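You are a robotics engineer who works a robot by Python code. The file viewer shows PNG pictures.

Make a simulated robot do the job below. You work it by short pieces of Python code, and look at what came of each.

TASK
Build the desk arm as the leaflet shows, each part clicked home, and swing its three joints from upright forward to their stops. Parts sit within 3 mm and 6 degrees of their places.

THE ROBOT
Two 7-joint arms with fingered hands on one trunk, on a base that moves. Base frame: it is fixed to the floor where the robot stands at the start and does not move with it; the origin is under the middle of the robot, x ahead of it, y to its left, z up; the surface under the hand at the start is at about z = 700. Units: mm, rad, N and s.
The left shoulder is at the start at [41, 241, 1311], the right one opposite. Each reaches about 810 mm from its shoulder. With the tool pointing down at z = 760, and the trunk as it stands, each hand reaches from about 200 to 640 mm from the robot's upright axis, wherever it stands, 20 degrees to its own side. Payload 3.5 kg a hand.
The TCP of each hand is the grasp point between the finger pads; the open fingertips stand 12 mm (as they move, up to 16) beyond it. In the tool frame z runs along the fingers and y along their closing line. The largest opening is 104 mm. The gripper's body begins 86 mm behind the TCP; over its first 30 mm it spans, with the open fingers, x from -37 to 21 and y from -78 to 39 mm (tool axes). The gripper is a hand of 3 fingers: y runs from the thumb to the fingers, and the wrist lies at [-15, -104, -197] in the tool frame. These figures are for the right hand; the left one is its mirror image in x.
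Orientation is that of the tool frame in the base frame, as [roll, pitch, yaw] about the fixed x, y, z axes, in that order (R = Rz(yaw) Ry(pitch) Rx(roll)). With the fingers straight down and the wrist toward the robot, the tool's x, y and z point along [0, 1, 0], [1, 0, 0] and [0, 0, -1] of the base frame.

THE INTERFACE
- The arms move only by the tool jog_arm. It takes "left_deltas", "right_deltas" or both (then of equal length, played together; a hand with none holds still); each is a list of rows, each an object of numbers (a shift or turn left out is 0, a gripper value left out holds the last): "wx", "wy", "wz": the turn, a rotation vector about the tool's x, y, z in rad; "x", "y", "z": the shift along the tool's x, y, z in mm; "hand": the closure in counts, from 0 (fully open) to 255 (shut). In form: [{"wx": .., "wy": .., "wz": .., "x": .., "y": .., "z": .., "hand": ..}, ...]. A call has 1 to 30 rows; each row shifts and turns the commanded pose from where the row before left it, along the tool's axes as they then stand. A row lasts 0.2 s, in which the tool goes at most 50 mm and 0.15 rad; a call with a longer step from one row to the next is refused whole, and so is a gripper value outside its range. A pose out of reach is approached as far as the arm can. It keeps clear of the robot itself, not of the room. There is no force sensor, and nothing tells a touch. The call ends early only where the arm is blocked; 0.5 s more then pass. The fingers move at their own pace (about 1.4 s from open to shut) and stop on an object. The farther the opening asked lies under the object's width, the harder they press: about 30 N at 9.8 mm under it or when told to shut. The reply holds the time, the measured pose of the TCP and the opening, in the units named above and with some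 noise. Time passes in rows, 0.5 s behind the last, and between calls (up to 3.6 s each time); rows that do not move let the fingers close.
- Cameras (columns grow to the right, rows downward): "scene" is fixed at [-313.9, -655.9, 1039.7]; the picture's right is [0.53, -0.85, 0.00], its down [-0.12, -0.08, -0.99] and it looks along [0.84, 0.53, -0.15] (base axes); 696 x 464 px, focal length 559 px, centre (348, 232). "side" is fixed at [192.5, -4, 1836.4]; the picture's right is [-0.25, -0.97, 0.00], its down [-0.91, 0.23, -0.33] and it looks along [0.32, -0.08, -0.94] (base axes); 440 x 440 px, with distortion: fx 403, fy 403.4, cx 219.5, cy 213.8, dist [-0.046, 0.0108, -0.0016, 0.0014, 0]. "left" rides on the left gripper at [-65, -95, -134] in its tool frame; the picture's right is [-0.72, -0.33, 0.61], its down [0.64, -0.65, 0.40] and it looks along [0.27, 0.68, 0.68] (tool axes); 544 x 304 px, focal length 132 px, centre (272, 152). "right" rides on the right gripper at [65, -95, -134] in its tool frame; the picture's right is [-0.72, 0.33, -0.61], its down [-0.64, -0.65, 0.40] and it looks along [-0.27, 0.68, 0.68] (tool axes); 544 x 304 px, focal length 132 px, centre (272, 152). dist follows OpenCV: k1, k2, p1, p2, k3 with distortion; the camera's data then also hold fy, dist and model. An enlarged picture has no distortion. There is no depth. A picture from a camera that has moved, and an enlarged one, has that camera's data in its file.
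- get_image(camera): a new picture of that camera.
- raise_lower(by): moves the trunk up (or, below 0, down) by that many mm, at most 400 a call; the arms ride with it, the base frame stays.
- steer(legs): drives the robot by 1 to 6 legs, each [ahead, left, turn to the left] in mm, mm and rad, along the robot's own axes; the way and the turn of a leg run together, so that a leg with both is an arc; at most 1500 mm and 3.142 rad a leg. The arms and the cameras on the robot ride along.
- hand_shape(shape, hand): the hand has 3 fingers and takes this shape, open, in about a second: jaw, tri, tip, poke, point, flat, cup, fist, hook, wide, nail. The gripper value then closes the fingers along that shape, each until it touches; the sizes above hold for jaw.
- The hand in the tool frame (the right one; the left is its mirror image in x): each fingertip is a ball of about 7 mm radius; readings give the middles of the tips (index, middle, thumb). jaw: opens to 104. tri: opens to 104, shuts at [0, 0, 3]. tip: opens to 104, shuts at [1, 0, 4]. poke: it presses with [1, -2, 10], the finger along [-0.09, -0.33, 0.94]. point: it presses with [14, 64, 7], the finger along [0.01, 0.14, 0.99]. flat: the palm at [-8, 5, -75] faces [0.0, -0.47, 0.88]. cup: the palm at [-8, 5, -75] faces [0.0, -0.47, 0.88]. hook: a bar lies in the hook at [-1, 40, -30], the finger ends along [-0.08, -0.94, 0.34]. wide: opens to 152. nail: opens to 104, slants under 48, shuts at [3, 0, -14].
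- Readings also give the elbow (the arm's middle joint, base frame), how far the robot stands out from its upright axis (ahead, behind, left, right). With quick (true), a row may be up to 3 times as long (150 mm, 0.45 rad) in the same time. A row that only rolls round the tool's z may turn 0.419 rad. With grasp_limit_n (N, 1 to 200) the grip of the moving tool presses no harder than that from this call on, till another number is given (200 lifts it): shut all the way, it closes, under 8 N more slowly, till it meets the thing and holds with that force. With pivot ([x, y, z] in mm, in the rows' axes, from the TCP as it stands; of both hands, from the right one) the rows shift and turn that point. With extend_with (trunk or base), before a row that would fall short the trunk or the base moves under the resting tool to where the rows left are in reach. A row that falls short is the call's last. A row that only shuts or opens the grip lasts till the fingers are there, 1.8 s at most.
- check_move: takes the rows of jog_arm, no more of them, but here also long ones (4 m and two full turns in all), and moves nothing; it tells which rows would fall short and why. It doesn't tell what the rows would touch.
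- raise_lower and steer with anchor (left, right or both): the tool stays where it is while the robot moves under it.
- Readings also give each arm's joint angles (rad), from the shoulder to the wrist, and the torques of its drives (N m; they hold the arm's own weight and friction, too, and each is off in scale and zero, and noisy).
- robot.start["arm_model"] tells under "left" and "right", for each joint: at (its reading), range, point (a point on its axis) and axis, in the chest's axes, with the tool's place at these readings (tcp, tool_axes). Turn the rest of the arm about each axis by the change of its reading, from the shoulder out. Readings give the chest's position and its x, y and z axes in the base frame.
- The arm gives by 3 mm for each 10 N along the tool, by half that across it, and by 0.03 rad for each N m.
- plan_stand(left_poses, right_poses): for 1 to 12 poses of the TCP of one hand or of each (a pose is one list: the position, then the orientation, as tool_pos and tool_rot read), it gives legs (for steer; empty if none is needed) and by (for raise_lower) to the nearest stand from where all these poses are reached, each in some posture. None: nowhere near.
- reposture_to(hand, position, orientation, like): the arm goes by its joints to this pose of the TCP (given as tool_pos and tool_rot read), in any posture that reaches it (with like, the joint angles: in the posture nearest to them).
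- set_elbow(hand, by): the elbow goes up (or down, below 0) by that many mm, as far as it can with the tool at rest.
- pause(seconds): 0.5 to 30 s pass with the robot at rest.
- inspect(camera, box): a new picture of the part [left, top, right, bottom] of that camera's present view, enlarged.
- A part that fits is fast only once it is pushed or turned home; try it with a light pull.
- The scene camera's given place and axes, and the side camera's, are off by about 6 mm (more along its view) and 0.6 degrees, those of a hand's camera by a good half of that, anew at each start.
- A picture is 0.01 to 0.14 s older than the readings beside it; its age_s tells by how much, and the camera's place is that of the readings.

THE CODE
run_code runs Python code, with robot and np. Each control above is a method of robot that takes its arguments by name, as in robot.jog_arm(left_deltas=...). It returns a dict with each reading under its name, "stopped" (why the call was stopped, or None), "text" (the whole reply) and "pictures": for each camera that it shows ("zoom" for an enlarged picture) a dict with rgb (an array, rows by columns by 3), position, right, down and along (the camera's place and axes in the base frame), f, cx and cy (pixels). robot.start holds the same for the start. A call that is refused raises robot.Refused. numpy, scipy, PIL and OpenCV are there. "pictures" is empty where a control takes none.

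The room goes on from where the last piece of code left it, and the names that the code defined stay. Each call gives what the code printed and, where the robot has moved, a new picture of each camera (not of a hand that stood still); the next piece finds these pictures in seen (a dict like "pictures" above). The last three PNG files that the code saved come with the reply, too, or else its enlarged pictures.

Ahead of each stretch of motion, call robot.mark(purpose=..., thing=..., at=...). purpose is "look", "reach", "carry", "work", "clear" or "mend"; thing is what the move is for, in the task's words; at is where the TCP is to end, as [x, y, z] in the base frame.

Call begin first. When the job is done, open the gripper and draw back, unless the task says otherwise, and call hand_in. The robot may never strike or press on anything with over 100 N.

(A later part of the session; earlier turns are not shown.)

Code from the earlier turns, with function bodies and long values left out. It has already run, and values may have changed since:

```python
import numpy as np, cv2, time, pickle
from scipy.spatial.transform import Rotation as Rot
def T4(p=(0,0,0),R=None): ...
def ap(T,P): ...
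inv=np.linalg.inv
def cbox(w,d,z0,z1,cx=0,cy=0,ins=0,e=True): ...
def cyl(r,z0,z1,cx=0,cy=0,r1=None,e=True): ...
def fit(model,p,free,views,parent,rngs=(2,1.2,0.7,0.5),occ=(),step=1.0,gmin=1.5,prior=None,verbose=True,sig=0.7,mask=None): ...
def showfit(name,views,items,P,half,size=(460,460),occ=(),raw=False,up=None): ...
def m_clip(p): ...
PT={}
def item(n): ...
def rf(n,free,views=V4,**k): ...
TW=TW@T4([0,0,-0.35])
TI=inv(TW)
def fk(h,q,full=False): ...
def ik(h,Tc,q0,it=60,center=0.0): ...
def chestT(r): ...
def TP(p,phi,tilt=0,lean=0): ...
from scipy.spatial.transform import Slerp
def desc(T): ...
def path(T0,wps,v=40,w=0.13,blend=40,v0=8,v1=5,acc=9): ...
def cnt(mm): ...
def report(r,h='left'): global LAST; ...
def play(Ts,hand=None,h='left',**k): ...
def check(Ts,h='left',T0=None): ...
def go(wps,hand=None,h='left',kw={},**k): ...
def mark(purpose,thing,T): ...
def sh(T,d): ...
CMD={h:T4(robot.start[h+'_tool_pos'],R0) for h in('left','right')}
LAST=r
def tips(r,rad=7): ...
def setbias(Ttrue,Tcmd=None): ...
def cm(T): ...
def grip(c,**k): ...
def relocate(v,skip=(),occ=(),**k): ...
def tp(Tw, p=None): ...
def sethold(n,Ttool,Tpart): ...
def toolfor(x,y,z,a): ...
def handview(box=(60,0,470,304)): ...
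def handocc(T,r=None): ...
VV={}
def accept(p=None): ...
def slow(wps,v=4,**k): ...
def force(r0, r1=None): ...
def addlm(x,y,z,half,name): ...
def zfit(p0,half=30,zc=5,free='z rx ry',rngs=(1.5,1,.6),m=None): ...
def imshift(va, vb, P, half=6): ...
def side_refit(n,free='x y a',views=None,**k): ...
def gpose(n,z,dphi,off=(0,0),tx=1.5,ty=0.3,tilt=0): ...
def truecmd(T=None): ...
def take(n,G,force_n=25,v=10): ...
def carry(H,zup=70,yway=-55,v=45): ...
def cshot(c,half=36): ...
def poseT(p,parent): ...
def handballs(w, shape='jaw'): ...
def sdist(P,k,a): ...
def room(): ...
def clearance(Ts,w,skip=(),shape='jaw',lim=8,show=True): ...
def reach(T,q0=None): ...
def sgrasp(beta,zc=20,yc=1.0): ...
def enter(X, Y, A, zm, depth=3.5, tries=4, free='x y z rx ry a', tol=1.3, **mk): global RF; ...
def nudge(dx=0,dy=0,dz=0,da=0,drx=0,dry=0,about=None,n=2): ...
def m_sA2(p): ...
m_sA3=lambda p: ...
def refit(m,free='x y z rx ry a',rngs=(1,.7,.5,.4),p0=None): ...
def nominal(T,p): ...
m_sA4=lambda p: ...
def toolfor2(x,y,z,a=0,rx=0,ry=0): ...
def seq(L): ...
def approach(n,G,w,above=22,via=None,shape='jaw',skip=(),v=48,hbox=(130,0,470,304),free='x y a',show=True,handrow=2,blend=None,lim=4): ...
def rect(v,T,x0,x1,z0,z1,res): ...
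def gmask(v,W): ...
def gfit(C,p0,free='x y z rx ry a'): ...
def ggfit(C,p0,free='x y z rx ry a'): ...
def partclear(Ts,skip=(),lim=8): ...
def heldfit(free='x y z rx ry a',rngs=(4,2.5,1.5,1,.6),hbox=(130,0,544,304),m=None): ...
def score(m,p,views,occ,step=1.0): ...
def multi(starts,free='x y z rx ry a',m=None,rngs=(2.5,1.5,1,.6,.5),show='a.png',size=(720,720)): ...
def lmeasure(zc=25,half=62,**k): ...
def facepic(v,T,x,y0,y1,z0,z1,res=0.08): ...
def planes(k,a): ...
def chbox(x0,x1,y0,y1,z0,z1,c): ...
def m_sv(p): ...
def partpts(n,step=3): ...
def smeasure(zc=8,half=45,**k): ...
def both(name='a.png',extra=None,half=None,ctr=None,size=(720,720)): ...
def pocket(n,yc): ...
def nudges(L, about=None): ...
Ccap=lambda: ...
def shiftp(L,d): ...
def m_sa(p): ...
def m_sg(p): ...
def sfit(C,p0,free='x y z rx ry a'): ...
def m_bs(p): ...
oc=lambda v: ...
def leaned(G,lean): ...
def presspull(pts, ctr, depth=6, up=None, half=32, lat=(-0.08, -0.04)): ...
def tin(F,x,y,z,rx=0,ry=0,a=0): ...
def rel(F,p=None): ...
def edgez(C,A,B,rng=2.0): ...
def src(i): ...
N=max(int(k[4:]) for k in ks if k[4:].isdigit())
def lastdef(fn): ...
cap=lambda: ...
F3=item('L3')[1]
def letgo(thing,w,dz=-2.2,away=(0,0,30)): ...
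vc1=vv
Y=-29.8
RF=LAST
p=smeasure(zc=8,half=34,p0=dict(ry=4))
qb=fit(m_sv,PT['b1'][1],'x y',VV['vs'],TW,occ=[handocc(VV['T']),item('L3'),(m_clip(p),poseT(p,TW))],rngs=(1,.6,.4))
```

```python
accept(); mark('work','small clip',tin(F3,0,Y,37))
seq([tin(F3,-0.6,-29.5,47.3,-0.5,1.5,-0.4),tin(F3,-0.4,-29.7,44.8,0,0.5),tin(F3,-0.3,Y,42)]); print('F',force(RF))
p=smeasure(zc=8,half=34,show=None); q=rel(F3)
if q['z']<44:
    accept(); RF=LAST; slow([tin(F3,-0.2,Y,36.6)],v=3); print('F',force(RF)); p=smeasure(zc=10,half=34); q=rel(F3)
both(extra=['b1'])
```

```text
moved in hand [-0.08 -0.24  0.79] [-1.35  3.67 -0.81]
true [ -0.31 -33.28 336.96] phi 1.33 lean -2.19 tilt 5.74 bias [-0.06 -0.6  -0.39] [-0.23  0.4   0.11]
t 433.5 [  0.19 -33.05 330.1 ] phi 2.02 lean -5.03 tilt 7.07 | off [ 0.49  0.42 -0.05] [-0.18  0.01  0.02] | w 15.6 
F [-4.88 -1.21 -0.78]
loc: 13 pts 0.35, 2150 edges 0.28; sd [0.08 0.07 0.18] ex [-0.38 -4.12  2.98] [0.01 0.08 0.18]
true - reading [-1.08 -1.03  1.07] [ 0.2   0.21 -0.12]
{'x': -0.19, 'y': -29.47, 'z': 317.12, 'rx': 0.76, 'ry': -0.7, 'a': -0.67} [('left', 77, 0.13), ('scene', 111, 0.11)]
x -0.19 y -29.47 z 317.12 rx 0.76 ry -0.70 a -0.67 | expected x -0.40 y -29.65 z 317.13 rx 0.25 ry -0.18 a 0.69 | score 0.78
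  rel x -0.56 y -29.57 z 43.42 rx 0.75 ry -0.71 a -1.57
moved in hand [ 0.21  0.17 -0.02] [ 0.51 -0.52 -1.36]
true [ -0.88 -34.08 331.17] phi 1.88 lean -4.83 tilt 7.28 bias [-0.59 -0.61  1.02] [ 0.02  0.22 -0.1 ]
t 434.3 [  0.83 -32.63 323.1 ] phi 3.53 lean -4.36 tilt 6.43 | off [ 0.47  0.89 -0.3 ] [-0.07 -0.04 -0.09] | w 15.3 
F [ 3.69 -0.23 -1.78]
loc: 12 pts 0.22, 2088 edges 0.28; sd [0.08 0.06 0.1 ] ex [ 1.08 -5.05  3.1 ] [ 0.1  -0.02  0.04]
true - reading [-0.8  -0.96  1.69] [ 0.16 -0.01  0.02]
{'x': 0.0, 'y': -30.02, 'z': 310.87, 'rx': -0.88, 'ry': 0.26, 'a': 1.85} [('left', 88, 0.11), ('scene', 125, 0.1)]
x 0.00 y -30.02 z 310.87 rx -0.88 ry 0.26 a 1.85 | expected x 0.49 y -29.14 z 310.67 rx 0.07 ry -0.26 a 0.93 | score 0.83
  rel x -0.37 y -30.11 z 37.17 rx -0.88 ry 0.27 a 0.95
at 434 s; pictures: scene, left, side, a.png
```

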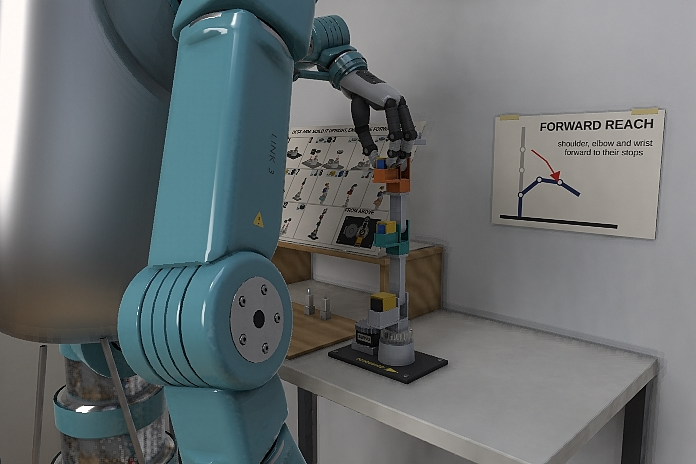

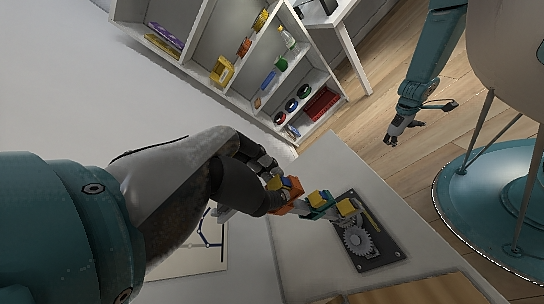

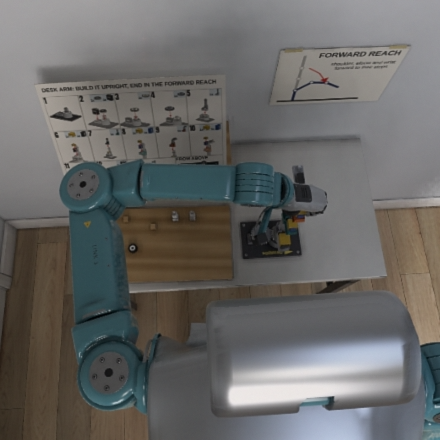

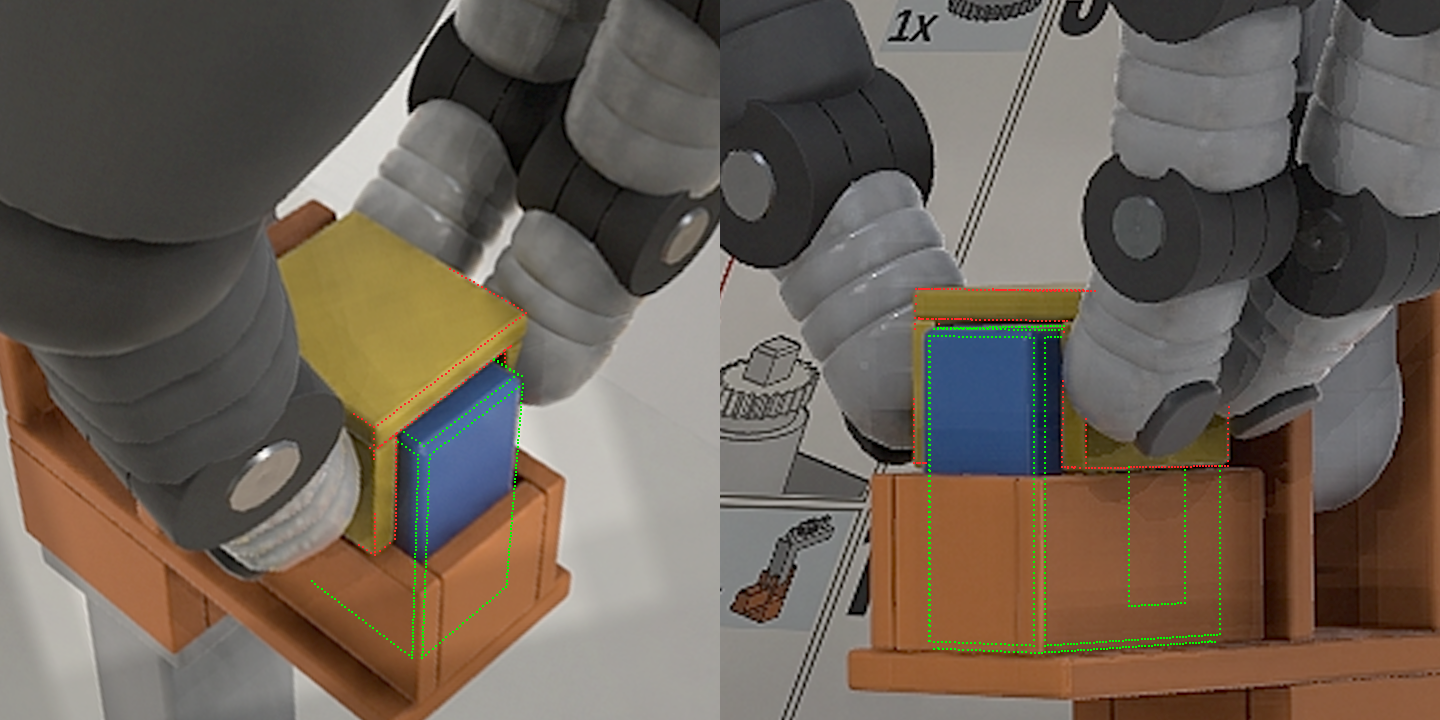

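```python
ptsb=[ap(TI@F3,[-10.2,-40.8,53]),ap(TI@F3,[-9,-40.8,37.5]),ap(TI@F3,[10.4,-47.3,35])]
CC=presspull(ptsb,[0,-30,315],depth=5.0,up=2.9,half=30,lat=(-0.12,-0.04)); print(force(RF))
p=smeasure(zc=10,half=34); q=rel(F3); showfit('a.png',list(CC),[],ap(TW,[0,-32,318]),22,(500,560))
ez=lambda C_: (edgez(C_,ap(F3,[-9,-40.9,53.5]),ap(F3,[-2,-40.9,53.5]),1.8)[1],edgez(C_,ap(F3,[-6,-47.3,36.4]),ap(F3,[2,-47.3,36.4]),0.8)[1])
for C_ in CC: print(ez(C_))
```

```text
t 435.1 [  0.57 -32.37 323.9 ] phi 3.56 lean -4.69 tilt 6.89 | off [0.81 1.35 5.5 ] [ 0.41 -0.34 -0.02] | w 15.2 
  press F [-2.6  -0.29 -7.11] [(array([-0.09, -1.01]), 0.76), (array([-0.15, -0.94]), 0.81), (array([-0.1 , -0.09]), 0.98)]
t 436.0 [  0.08 -32.46 323.6 ] phi 3.52 lean -4.41 tilt 6.49 | off [-0.28  1.06 -2.7 ] [-0.01 -0.09 -0.1 ] | w 15.0 
  pull F [-4.43 -0.23  3.47] [(array([-0.17,  1.13]), 0.72), None, (array([-0.05,  0.19]), 0.99)]
[-0.74 -0.45  1.69]
loc: 12 pts 0.32, 2125 edges 0.27; sd [0.08 0.06 0.17] ex [ 0.97 -4.9   3.45] [-0.04  0.04  0.1 ]
true - reading [-0.48 -1.24  1.23] [0.08 0.14 0.09]
{'x': -0.22, 'y': -30.07, 'z': 310.77, 'rx': -0.92, 'ry': 0.77, 'a': 2.04} [('left', 79, 0.07), ('scene', 123, 0.1)]
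x -0.22 y -30.07 z 310.77 rx -0.92 ry 0.77 a 2.04 | expected x 0.03 y -29.25 z 310.72 rx 0.05 ry -0.17 a 0.99 | score 0.80
  rel x -0.60 y -30.17 z 37.07 rx -0.91 ry 0.79 a 1.14
(np.float64(0.39), np.float64(0.16))
(np.float64(0.14), np.float64(0.11))
(np.float64(0.2), np.float64(0.24))
at 436 s; pictures: scene, side, a.png
```

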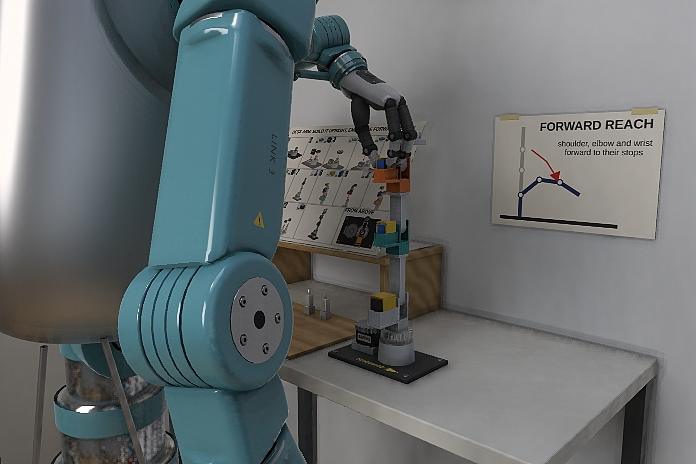

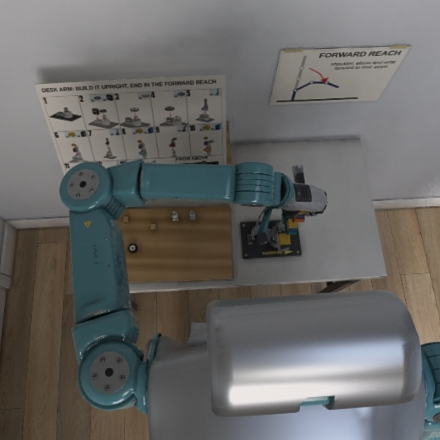

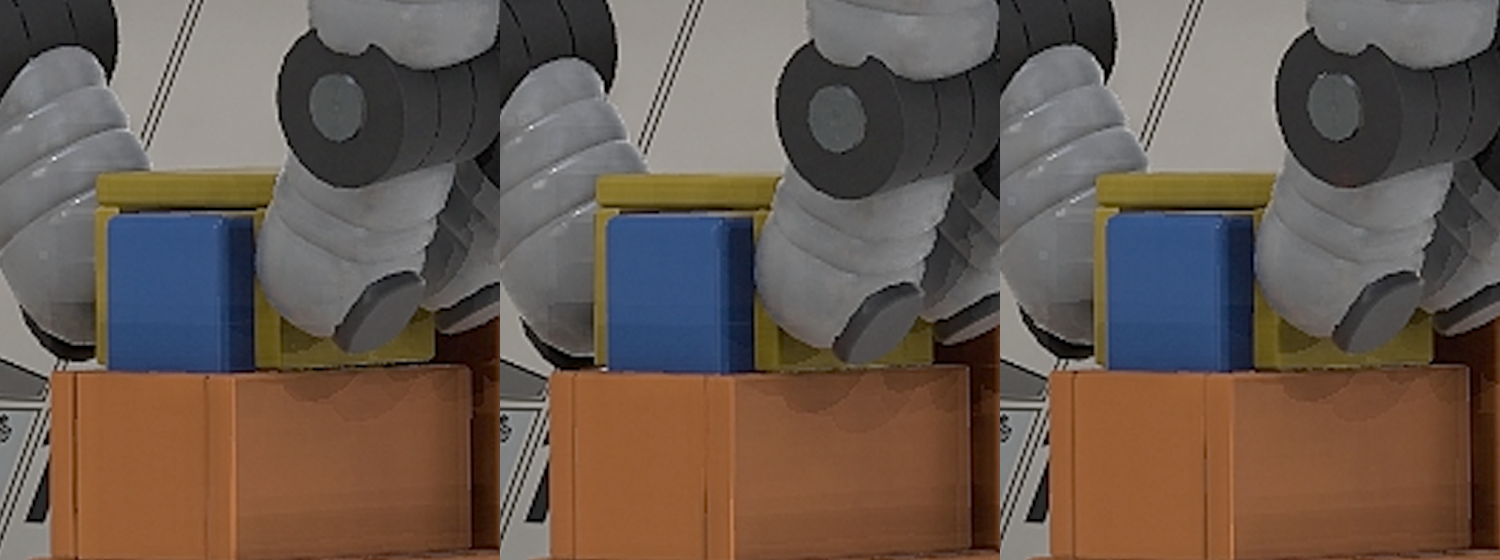

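```python
mark('clear','small clip',sh(truecmd(),[0,-10,30]))
c=sh(CMD['left'],[0.5,0,-1.2]); play([c,c],hand={1:cnt(30)}); C3=cshot([0,-30,315],30); print(ez(C3))
q=tp(F3@T4([-0.3,-30.1,37.05]),PT['c1'][1]); PT['c1'][1].update(x=q['x'],y=q['y'],z=q['z'],a=2.0,rx=-0.9,ry=0.6,placed=True)
showfit('a.png',[CC[0],CC[2],C3],[],ap(TW,[0,-32,318]),22,(500,560))
showfit('b.png',[vc1],[item('f1'),item('f2')],ap(TW,[-268,77,25]),50,(800,700),raw=True)
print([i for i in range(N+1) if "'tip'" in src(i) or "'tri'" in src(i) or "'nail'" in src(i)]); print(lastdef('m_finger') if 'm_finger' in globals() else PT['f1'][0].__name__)
```

```text
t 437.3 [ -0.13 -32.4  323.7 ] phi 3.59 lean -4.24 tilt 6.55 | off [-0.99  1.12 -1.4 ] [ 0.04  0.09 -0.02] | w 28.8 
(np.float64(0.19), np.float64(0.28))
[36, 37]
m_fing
at 437 s; pictures: scene, left, side, a.png, b.png
```

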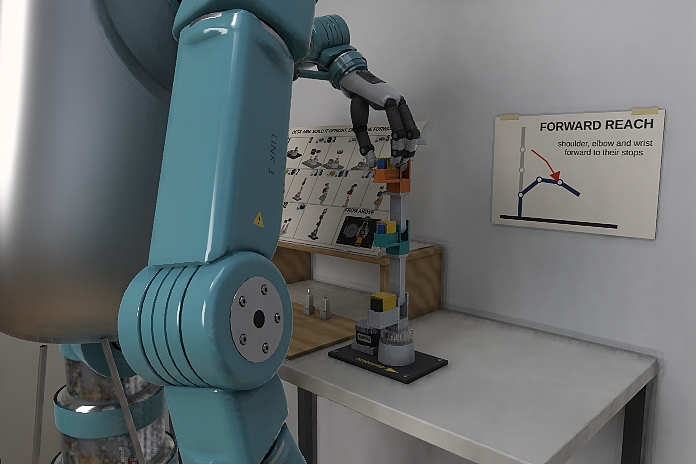

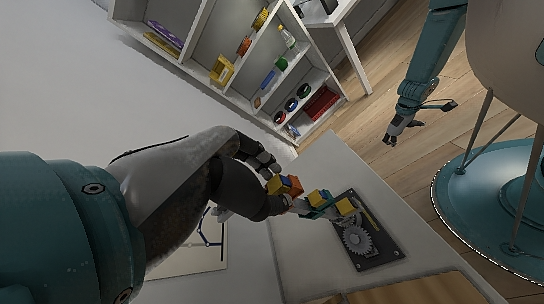

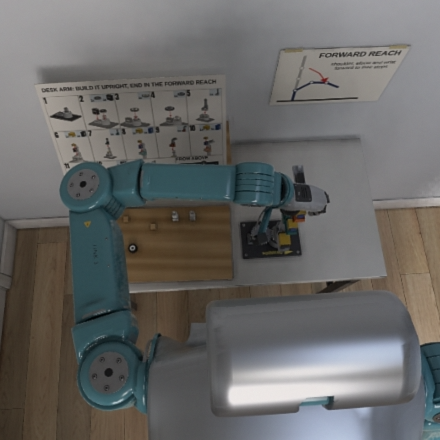

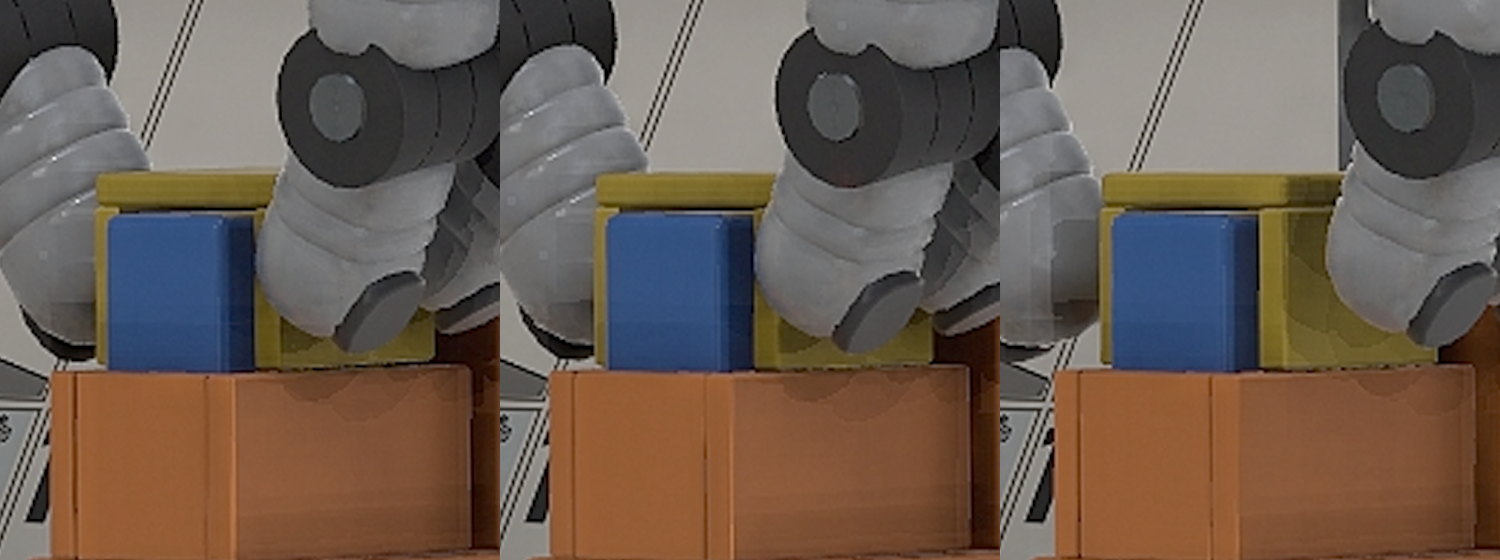

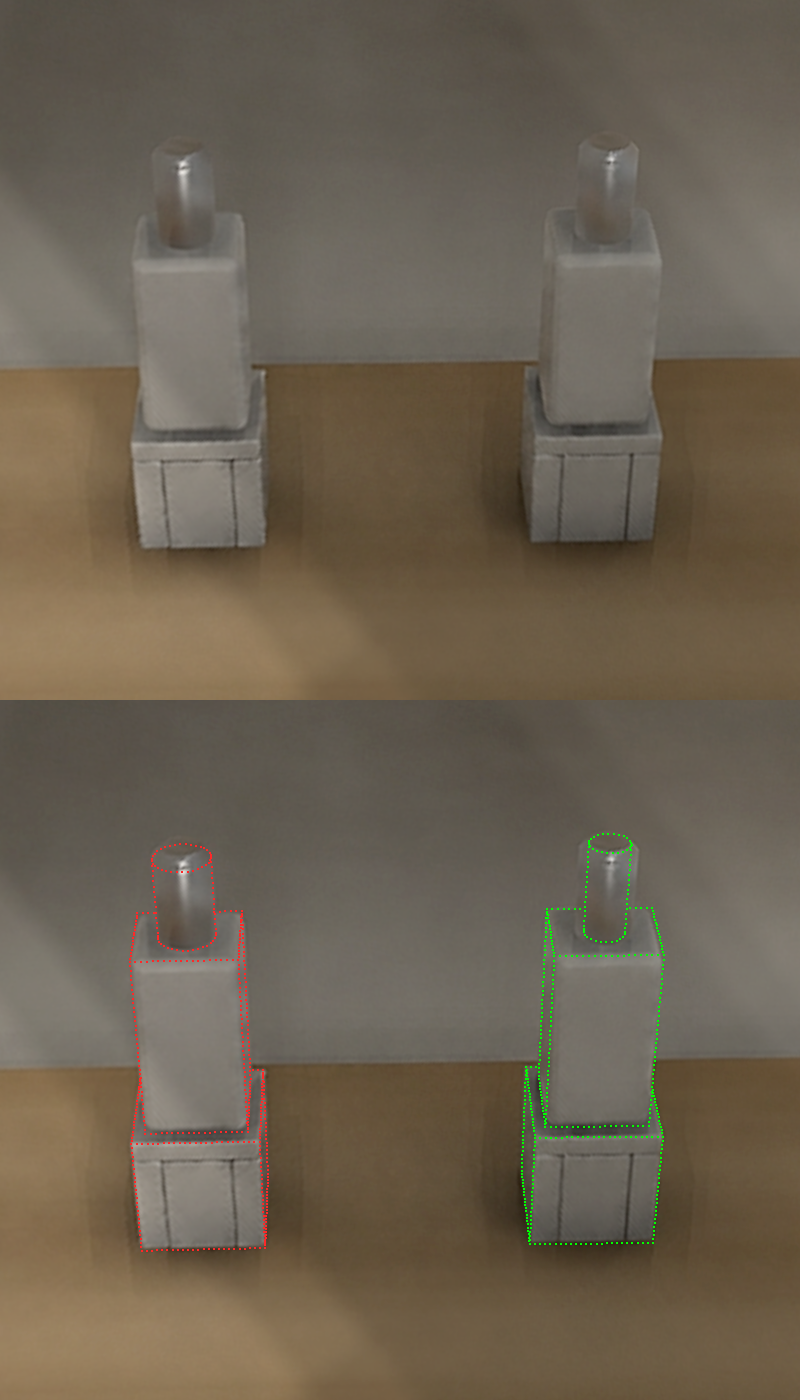

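```python
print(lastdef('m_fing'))
c=truecmd(); G=gpose('f2',38.5,0,tx=-0.5,ty=0.5,tilt=7); print(desc(G),reach(cm(G))); clearance([G@T4([0,0,-k]) for k in range(0,48,6)],26,shape='tip',lim=15); mark('reach','finger',G)
pre=G@T4([0,0,-46]); clearance([pre],104,shape='tip',lim=25); clearance([pre],104,lim=25)
via=[sh(c,[0,-12,34]),TP([-95,-48,355],0,6),sh(pre,[15,-35,85])]
Ts=path(CMD['left'],[cm(T_) for T_ in via+[pre]],v=48,blend=[18,50,45],v0=7,v1=4); print(len(Ts))
cl=clearance([truecmd(T_) for T_ in Ts],29,lim=20); assert all(x[0]>3 for x in cl.values()) and check(Ts)
play(Ts,hand={len(Ts)-6:cnt(70)})
r=robot.hand_shape(shape='tip',hand='left'); report(r,'left'); print(r['left_fingertips'])
vv=handview((130,0,544,304)); T=relocate(vv); setbias(T)
showfit('a.png',[vv],[item('f1'),item('f2'),(tips(LAST),T)],ap(TW,[-255,77,55]),75,(800,800))
```

```text
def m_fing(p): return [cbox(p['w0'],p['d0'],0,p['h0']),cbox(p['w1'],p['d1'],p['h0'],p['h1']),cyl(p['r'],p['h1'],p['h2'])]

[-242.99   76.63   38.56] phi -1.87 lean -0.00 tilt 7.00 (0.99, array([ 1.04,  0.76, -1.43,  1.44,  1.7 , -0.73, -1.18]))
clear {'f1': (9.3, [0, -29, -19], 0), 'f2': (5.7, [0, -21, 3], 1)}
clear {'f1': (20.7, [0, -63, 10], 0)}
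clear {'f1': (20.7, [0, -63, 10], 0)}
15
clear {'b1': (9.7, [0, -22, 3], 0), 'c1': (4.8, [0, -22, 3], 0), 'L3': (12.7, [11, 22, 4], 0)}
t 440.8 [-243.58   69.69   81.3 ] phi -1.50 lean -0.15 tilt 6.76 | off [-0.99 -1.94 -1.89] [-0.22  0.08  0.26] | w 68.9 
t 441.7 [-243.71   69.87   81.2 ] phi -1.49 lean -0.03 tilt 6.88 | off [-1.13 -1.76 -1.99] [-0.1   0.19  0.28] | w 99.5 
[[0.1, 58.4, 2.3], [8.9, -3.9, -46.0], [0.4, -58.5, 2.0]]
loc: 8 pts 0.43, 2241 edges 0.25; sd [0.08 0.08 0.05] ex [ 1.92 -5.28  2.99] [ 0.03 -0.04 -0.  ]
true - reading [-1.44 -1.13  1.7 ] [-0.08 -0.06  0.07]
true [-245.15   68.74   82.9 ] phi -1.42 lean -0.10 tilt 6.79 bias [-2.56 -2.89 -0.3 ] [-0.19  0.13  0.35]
at 442 s; pictures: scene, left, side, a.png
```

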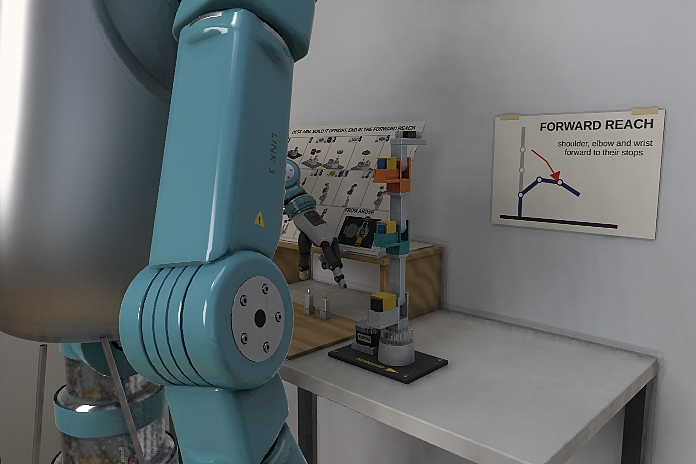

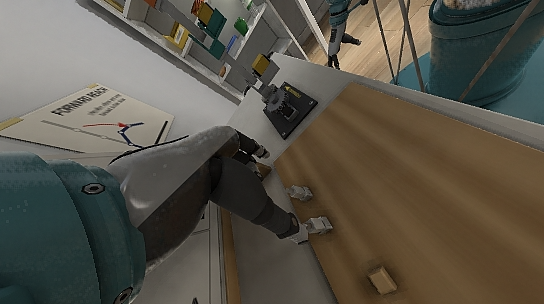

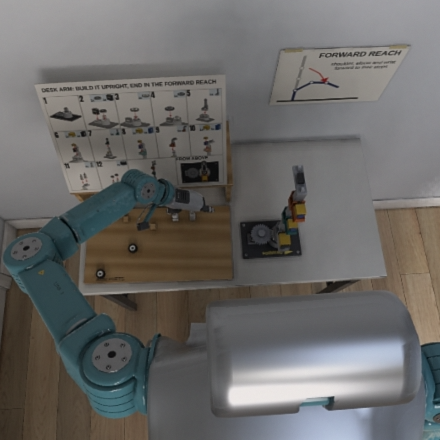

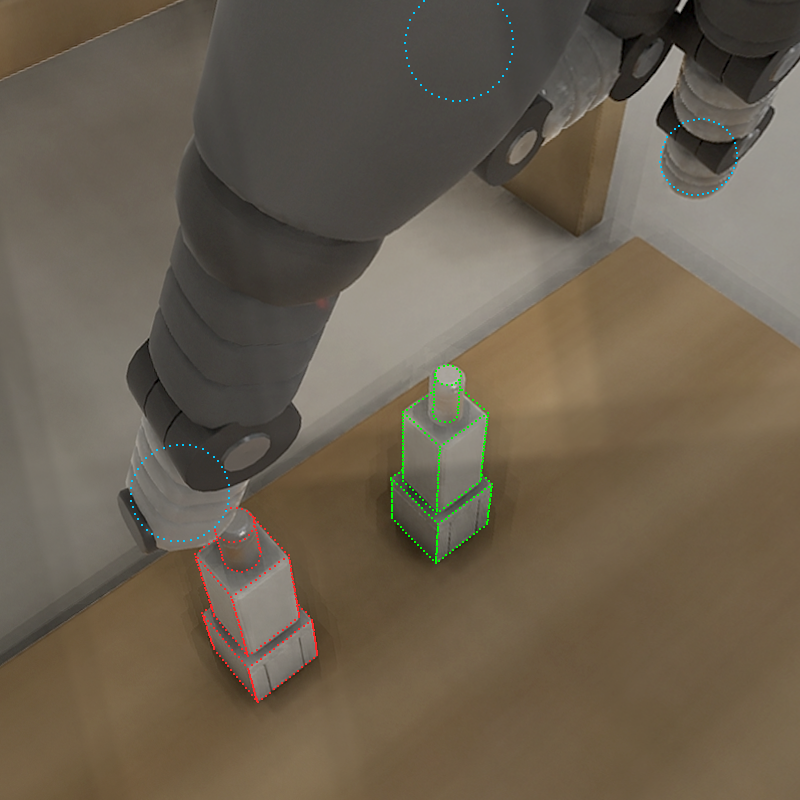

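```python
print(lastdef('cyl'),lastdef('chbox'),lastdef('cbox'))
def m_fg(p): return [cbox(p['w0'],p['d0'],0,p['h0']),cbox(p['w1'],p['d1'],p['h0'],p['h1']),cyl(p['r'],p['h1'],p['h2']-1.2),cyl(p['r']-1.1,p['h2']-1.2,p['h2'])]
Cf=cshot([-268,77,28],48)
for n in('f1','f2'):
    p=dict(PT[n][1],r=3.5,h2=54); PT[n]=[m_fg,p]
    PT[n][1]=fit(m_fg,p,'x y a w0 d0 h0 w1 d1 h1 h2 r',[vv,vc1,Cf],TW,occ=lambda v:([handocc(vv.true)] if v is vv else []),rngs=(1,.7,.5,.4),step=.6)
showfit('a.png',[vv,Cf],[item('f1'),item('f2')],ap(TW,[-268,77,28]),48,(760,760))
```

```text
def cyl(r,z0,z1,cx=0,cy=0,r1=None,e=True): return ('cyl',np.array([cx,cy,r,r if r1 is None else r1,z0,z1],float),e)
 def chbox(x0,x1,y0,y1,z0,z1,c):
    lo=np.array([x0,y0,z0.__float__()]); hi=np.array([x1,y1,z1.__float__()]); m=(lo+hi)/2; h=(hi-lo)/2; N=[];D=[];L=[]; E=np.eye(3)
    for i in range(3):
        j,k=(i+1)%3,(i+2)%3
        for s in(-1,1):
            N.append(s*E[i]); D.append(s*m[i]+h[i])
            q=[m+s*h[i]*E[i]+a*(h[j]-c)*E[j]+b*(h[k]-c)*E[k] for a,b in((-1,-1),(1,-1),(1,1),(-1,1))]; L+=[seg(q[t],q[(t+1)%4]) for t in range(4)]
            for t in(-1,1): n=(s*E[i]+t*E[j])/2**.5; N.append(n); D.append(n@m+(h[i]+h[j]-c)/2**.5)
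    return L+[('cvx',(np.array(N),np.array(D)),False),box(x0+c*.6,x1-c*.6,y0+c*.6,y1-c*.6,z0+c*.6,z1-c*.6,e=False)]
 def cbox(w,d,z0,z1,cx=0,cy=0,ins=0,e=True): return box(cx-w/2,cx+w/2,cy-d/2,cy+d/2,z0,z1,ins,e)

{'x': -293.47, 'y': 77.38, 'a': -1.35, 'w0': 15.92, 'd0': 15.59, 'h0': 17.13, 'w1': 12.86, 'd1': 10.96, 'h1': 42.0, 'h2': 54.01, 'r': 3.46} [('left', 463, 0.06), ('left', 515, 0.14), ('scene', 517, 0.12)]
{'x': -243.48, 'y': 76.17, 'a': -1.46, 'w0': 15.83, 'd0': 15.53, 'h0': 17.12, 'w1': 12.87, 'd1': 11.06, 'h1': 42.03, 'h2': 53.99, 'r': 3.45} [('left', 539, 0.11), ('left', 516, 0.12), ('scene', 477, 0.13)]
at 442 s; pictures: a.png
```

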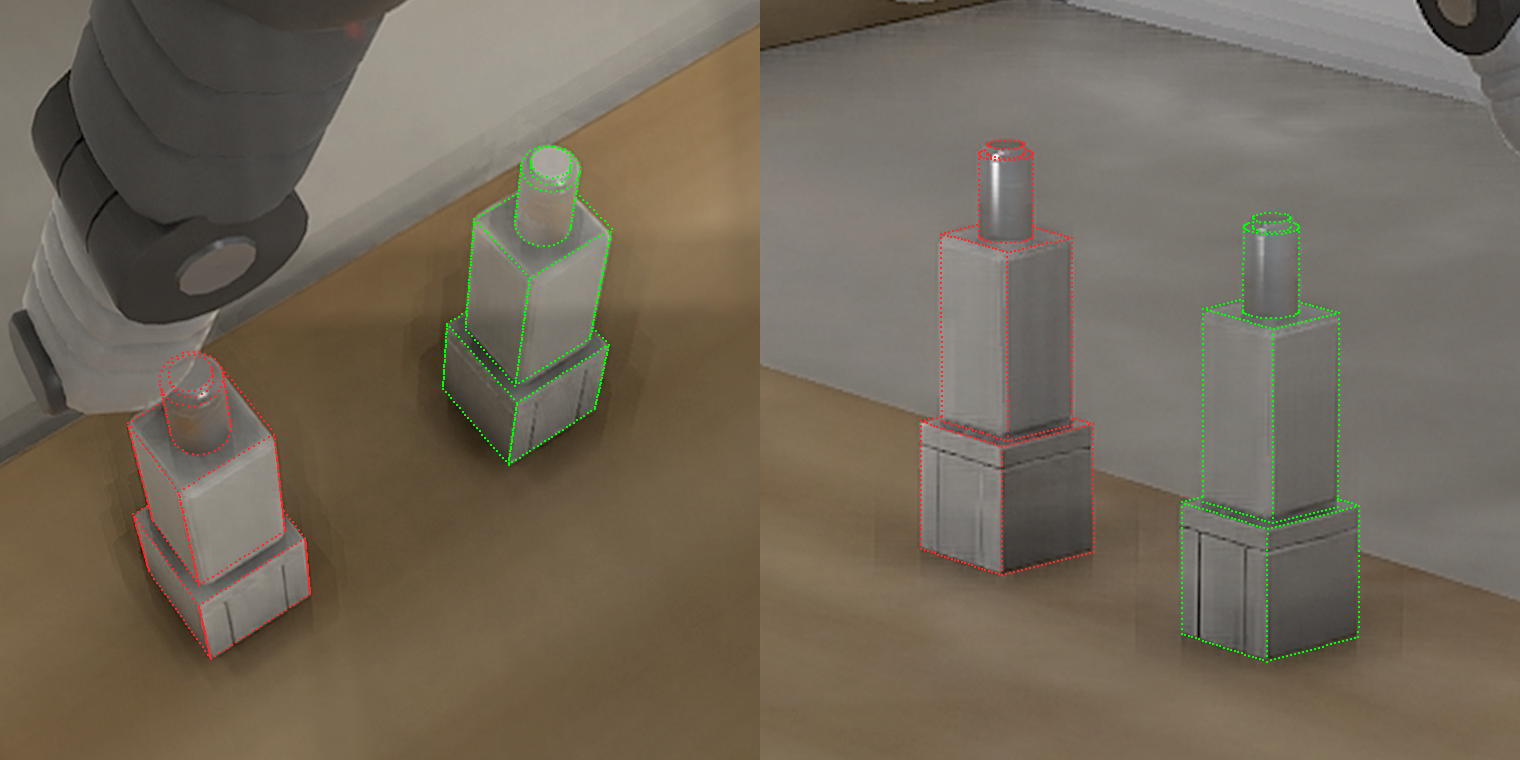

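```python
for n in('f1','f2'): PT[n][1].update(w0=15.9,d0=15.6,h0=17.1,w1=12.87,d1=11.0,h1=42,h2=54,r=3.46)
G=gpose('f2',38.5,0,tx=0,ty=0.4,tilt=7); c=CMD['left']; g=cm(G)
def blendT(A,B,s): return T4(A[:3,3]*(1-s)+B[:3,3]*s,Slerp([0,1],Rot.from_matrix([A[:3,:3],B[:3,:3]]))(s).as_matrix())
Ts=[blendT(c,g,s/46) for s in(1.5,4.5,9,16,25,34,41,45,46)]; assert check(Ts)
r=play(Ts,hand={0:cnt(27)}); print(r['left_fingertips'])
vv=handview((130,0,544,304)); T=relocate(vv); setbias(T); rf('f2','x y a',views=[vv],rngs=(1.2,.8,.5),step=.7); print(ap(inv(item('f2')[1])@T,np.array(LAST['left_fingertips'])))
Cf=cshot([-243,77,38],40)
showfit('a.png',[vv,Cf],[item('f2'),(tips(LAST),T)],ap(TW,[-243,77,38]),40,(760,760))
```

```text
t 444.0 [-242.5    77.43   37.1 ] phi -1.50 lean -0.15 tilt 6.88 | off [-1.98 -1.63 -1.7 ] [-0.32 -0.01  0.31] | w 29.4 
[[0.2, 19.1, 3.1], [9.0, -4.0, -47.1], [0.0, -21.3, 1.6]]
loc: 6 pts 0.13, 1695 edges 0.28; sd [0.07 0.07 0.05] ex [ 1.34 -5.91  2.18] [ 0.09 -0.1   0.08]
true - reading [-0.14 -1.17  0.8 ] [-0.06 -0.1   0.02]
true [-242.64   76.26   37.9 ] phi -1.48 lean -0.25 tilt 6.81 bias [-2.13 -2.79 -0.89] [-0.38 -0.12  0.32]
f2 {'x': -243.59, 'y': 76.15, 'a': -2.2} [('left', 436, 0.11)]
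[[ 20.05   0.95  34.93]
 [ -3.31   3.44  85.72]
 [-20.35   0.07  36.22]]
at 444 s; pictures: scene, left, side, a.png
```

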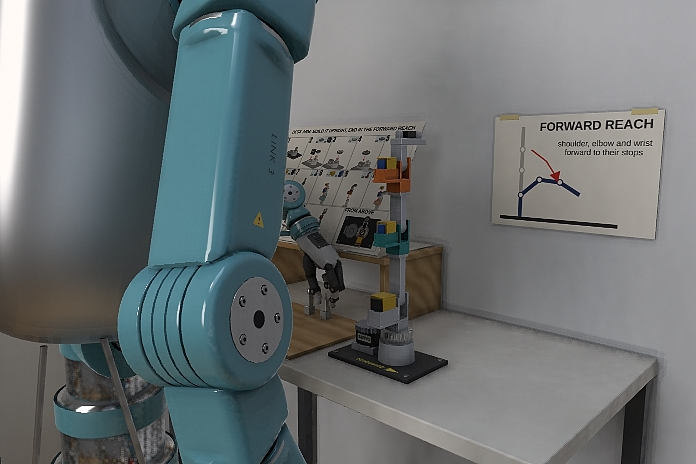

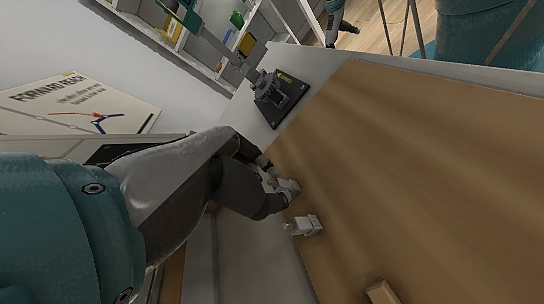

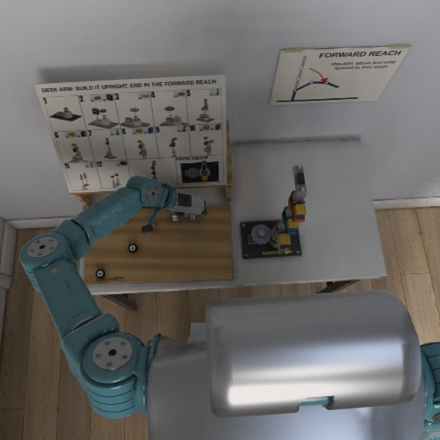

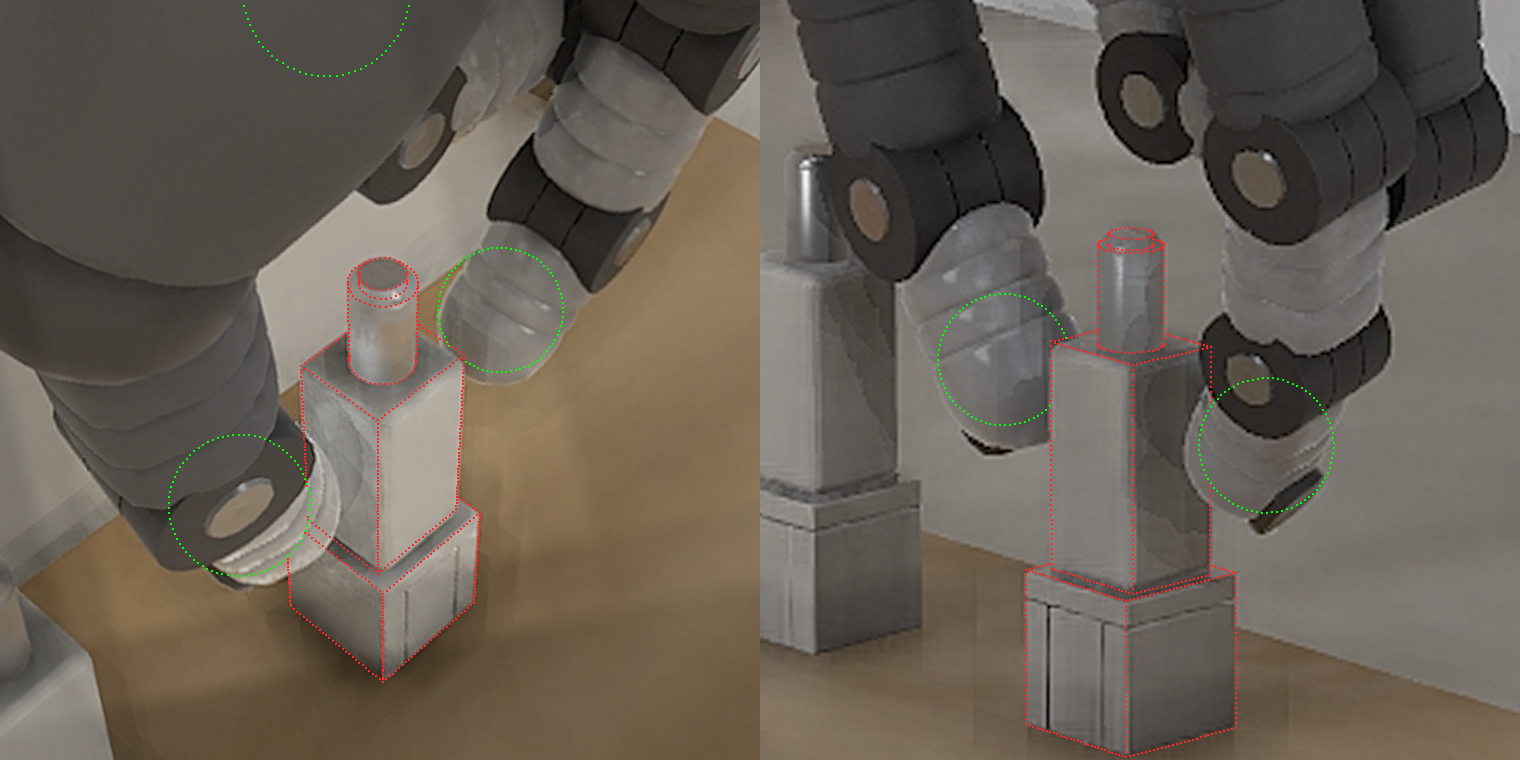

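```python
r=grip(255,grasp_limit_n=10); print(r['left_fingertips']); sethold('f2',truecmd(),item('f2')[1])
p=smeasure(zc=25,half=36); accept()
mark('carry','finger',tin(F3,0,50,82.5))
go([sh(CMD['left'],[0,0,18])],v=7,v0=3,v1=4,acc=3); print(LAST['left_fingertips'])
p=smeasure(zc=20,half=40,rngs=(3,2,1.2,.7,.45)); both(); print(ap(inv(poseT(p,TW))@VV['T'],np.array(LAST['left_fingertips'])))
```

```text
t 445.3 [-242.79   77.37   37.2 ] phi -1.49 lean -0.03 tilt 6.88 | off [-2.28 -1.68 -1.6 ] [-0.31  0.1   0.32] | w 11.0 
[[-0.8, 10.7, 4.2], [8.9, -3.0, -49.1], [-0.1, -11.7, 3.4]]
in tool [-4.63 -1.11 37.62]
loc: 6 pts 0.17, 1657 edges 0.25; sd [0.07 0.08 0.05] ex [ 1.16 -6.49  1.85] [-0.02 -0.03  0.07]
true - reading [-0.23 -1.48  1.1 ] [-0.07 -0.07  0.06]
{'x': -243.87, 'y': 76.02, 'z': 1.13, 'rx': -0.05, 'ry': 1.95, 'a': -3.19} [('left', 150, 0.1), ('scene', 240, 0.16)]
x -243.87 y 76.02 z 1.13 rx -0.05 ry 1.95 a -3.19 | expected x -244.06 y 75.78 z 0.40 rx -0.01 ry 0.14 a -2.14 | score 0.64
moved in hand [0.19 0.24 0.73] [-0.13  1.81 -1.05]
true [-243.02   75.9    38.3 ] phi -1.42 lean -0.11 tilt 6.80 bias [-2.51 -3.16 -0.49] [-0.39  0.02  0.38]
t 446.5 [-241.48   78.54   54.9 ] phi -1.49 lean -0.03 tilt 6.88 | off [-0.97 -0.52 -1.9 ] [-0.31  0.1   0.32] | w 9.7 
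[[-0.8, 10.7, 4.2], [8.7, -1.9, -58.0], [-0.1, -11.7, 3.4]]
loc: 6 pts 0.21, 1843 edges 0.30; sd [0.09 0.07 0.05] ex [ 2.17 -4.12  3.9 ] [ 0.09 -0.1   0.14]
true - reading [-1.14 -1.84  0.18] [-0.04 -0.16  0.02]
{'x': -243.46, 'y': 76.76, 'z': 18.13, 'rx': 0.19, 'ry': 2.25, 'a': -3.5} [('left', 153, 0.08), ('scene', 242, 0.2)]
x -243.46 y 76.76 z 18.13 rx 0.19 ry 2.25 a -3.50 | expected x -243.42 y 76.84 z 17.91 rx -0.02 ry 1.87 a -3.23 | score 0.63
Traceback (most recent call last):
  File "code257", line 5, in <module>
    p=smeasure(zc=20,half=40,rngs=(3,2,1.2,.7,.45)); both(); print(ap(inv(poseT(p,TW))@VV['T'],np.array(LAST['left_fingertips'])))
                                                     ~~~~^^
  File "code147", line 11, in both
    n=HOLD['n']; showfit(name,VV['vs'],[(VV['m'](VV['p']),poseT(VV['p'],TW))]+[item(k) for k in extra],ap(TW,VV['c'] if ctr is None else ctr),half or VV['half'],size,occ=[handocc(VV['T'])])
                                                                                                ^^^^^
TypeError: 'NoneType' object is not iterable
at 447 s; pictures: scene, left, side, a.png
```

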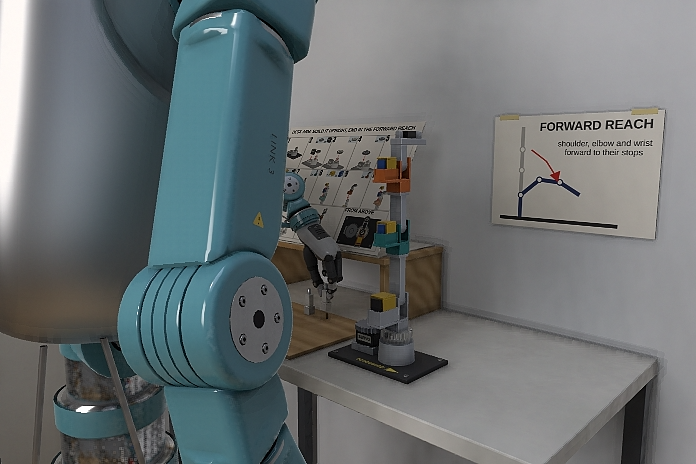

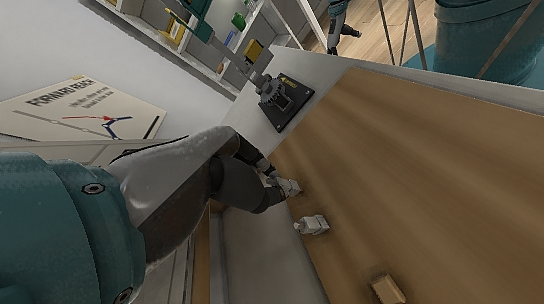

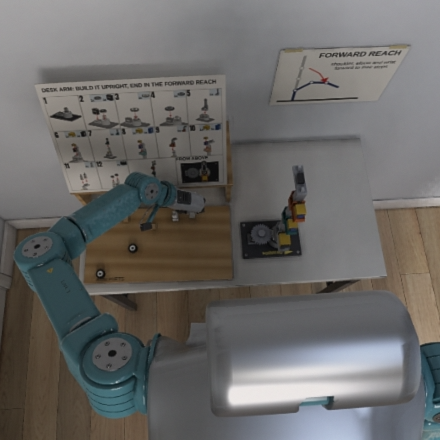

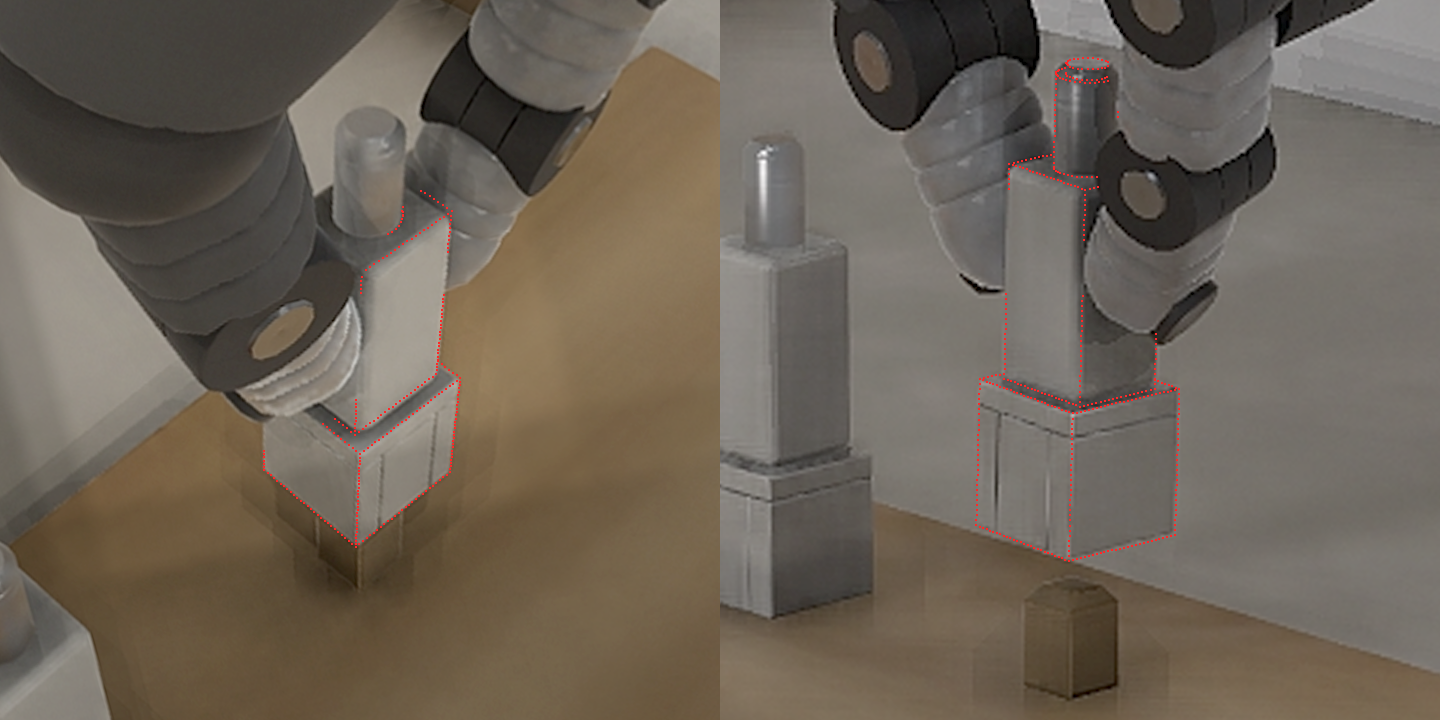

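```python
accept(); q=VV['p']; H=tin(F3,0,48.5,100.5); print(desc(H),reach(cm(H)))
W=[toolfor2(q['x']+6,q['y']-32,75,q['a'],0,1.5),toolfor(-175,30,270,-1),tin(F3,-70,44,116),tin(F3,-5,48.5,114),H]
Ts=path(CMD['left'],[cm(T_) for T_ in W],blend=[28,70,45,8],v=42,v0=5,v1=3,acc=5); print(len(Ts))
TT=[truecmd(T_) for T_ in Ts]; cl=clearance(TT,10,skip=['f2'],shape='tip',lim=20); c2_=partclear(TT[1:],lim=20); print(check(Ts))
def armclear(Ts,q=None,lim=60):
    q=LAST['left_joint angles'] if q is None else q; Ch=chestT(LAST); obs=room(); out={}; E=[]
    for T_ in Ts:
        q,e,m=ik('left',inv(Ch)@T_,q,it=30,center=0.0); T,P,X=fk('left',q,True); P=ap(Ch,P); E.append(ap(TI,P[3]))
        pts=np.vstack([np.linspace(P[2],P[3],6),np.linspace(P[3],P[5],8)])
        for k,(pr,To) in list(obs.items())+[(n,item(n)) for n in PT if PT[n][1].get('placed')]:
            d=np.min([sdist(ap(inv(To),pts),kk,a) for kk,a,e_ in pr])-62
            if d<lim: out[k]=min(out.get(k,1e9),round(float(d)))
    print('arm clear',out,'elbow at end',E[-1]); return out
armclear(Ts); print(ap(TI,np.array(LAST['left_elbow'])), ap(TI,np.array(RF['left_elbow'])))
```

```text
moved in hand [-0.04 -0.08  0.22] [ 0.18  0.39 -0.27]
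true [-242.63   76.7    55.08] phi -1.46 lean -0.19 tilt 6.84 bias [-2.12 -2.36 -1.72] [-0.36 -0.06  0.34]
[ -1.48  48.61 411.15] phi 2.94 lean -2.44 tilt 6.71 (0.66, array([ 1.77,  0.26, -1.28,  1.59,  1.6 , -1.18, -0.13]))
21
clear {}
part clear {'L3': (6.3, 19)}
True
arm clear {'leaflet': 41} elbow at end [-371.94  -29.1   527.36]
[-518.15 -120.71  357.7 ] [-397.38  -29.65  470.2 ]
at 447 s; pictures: scene, side
```

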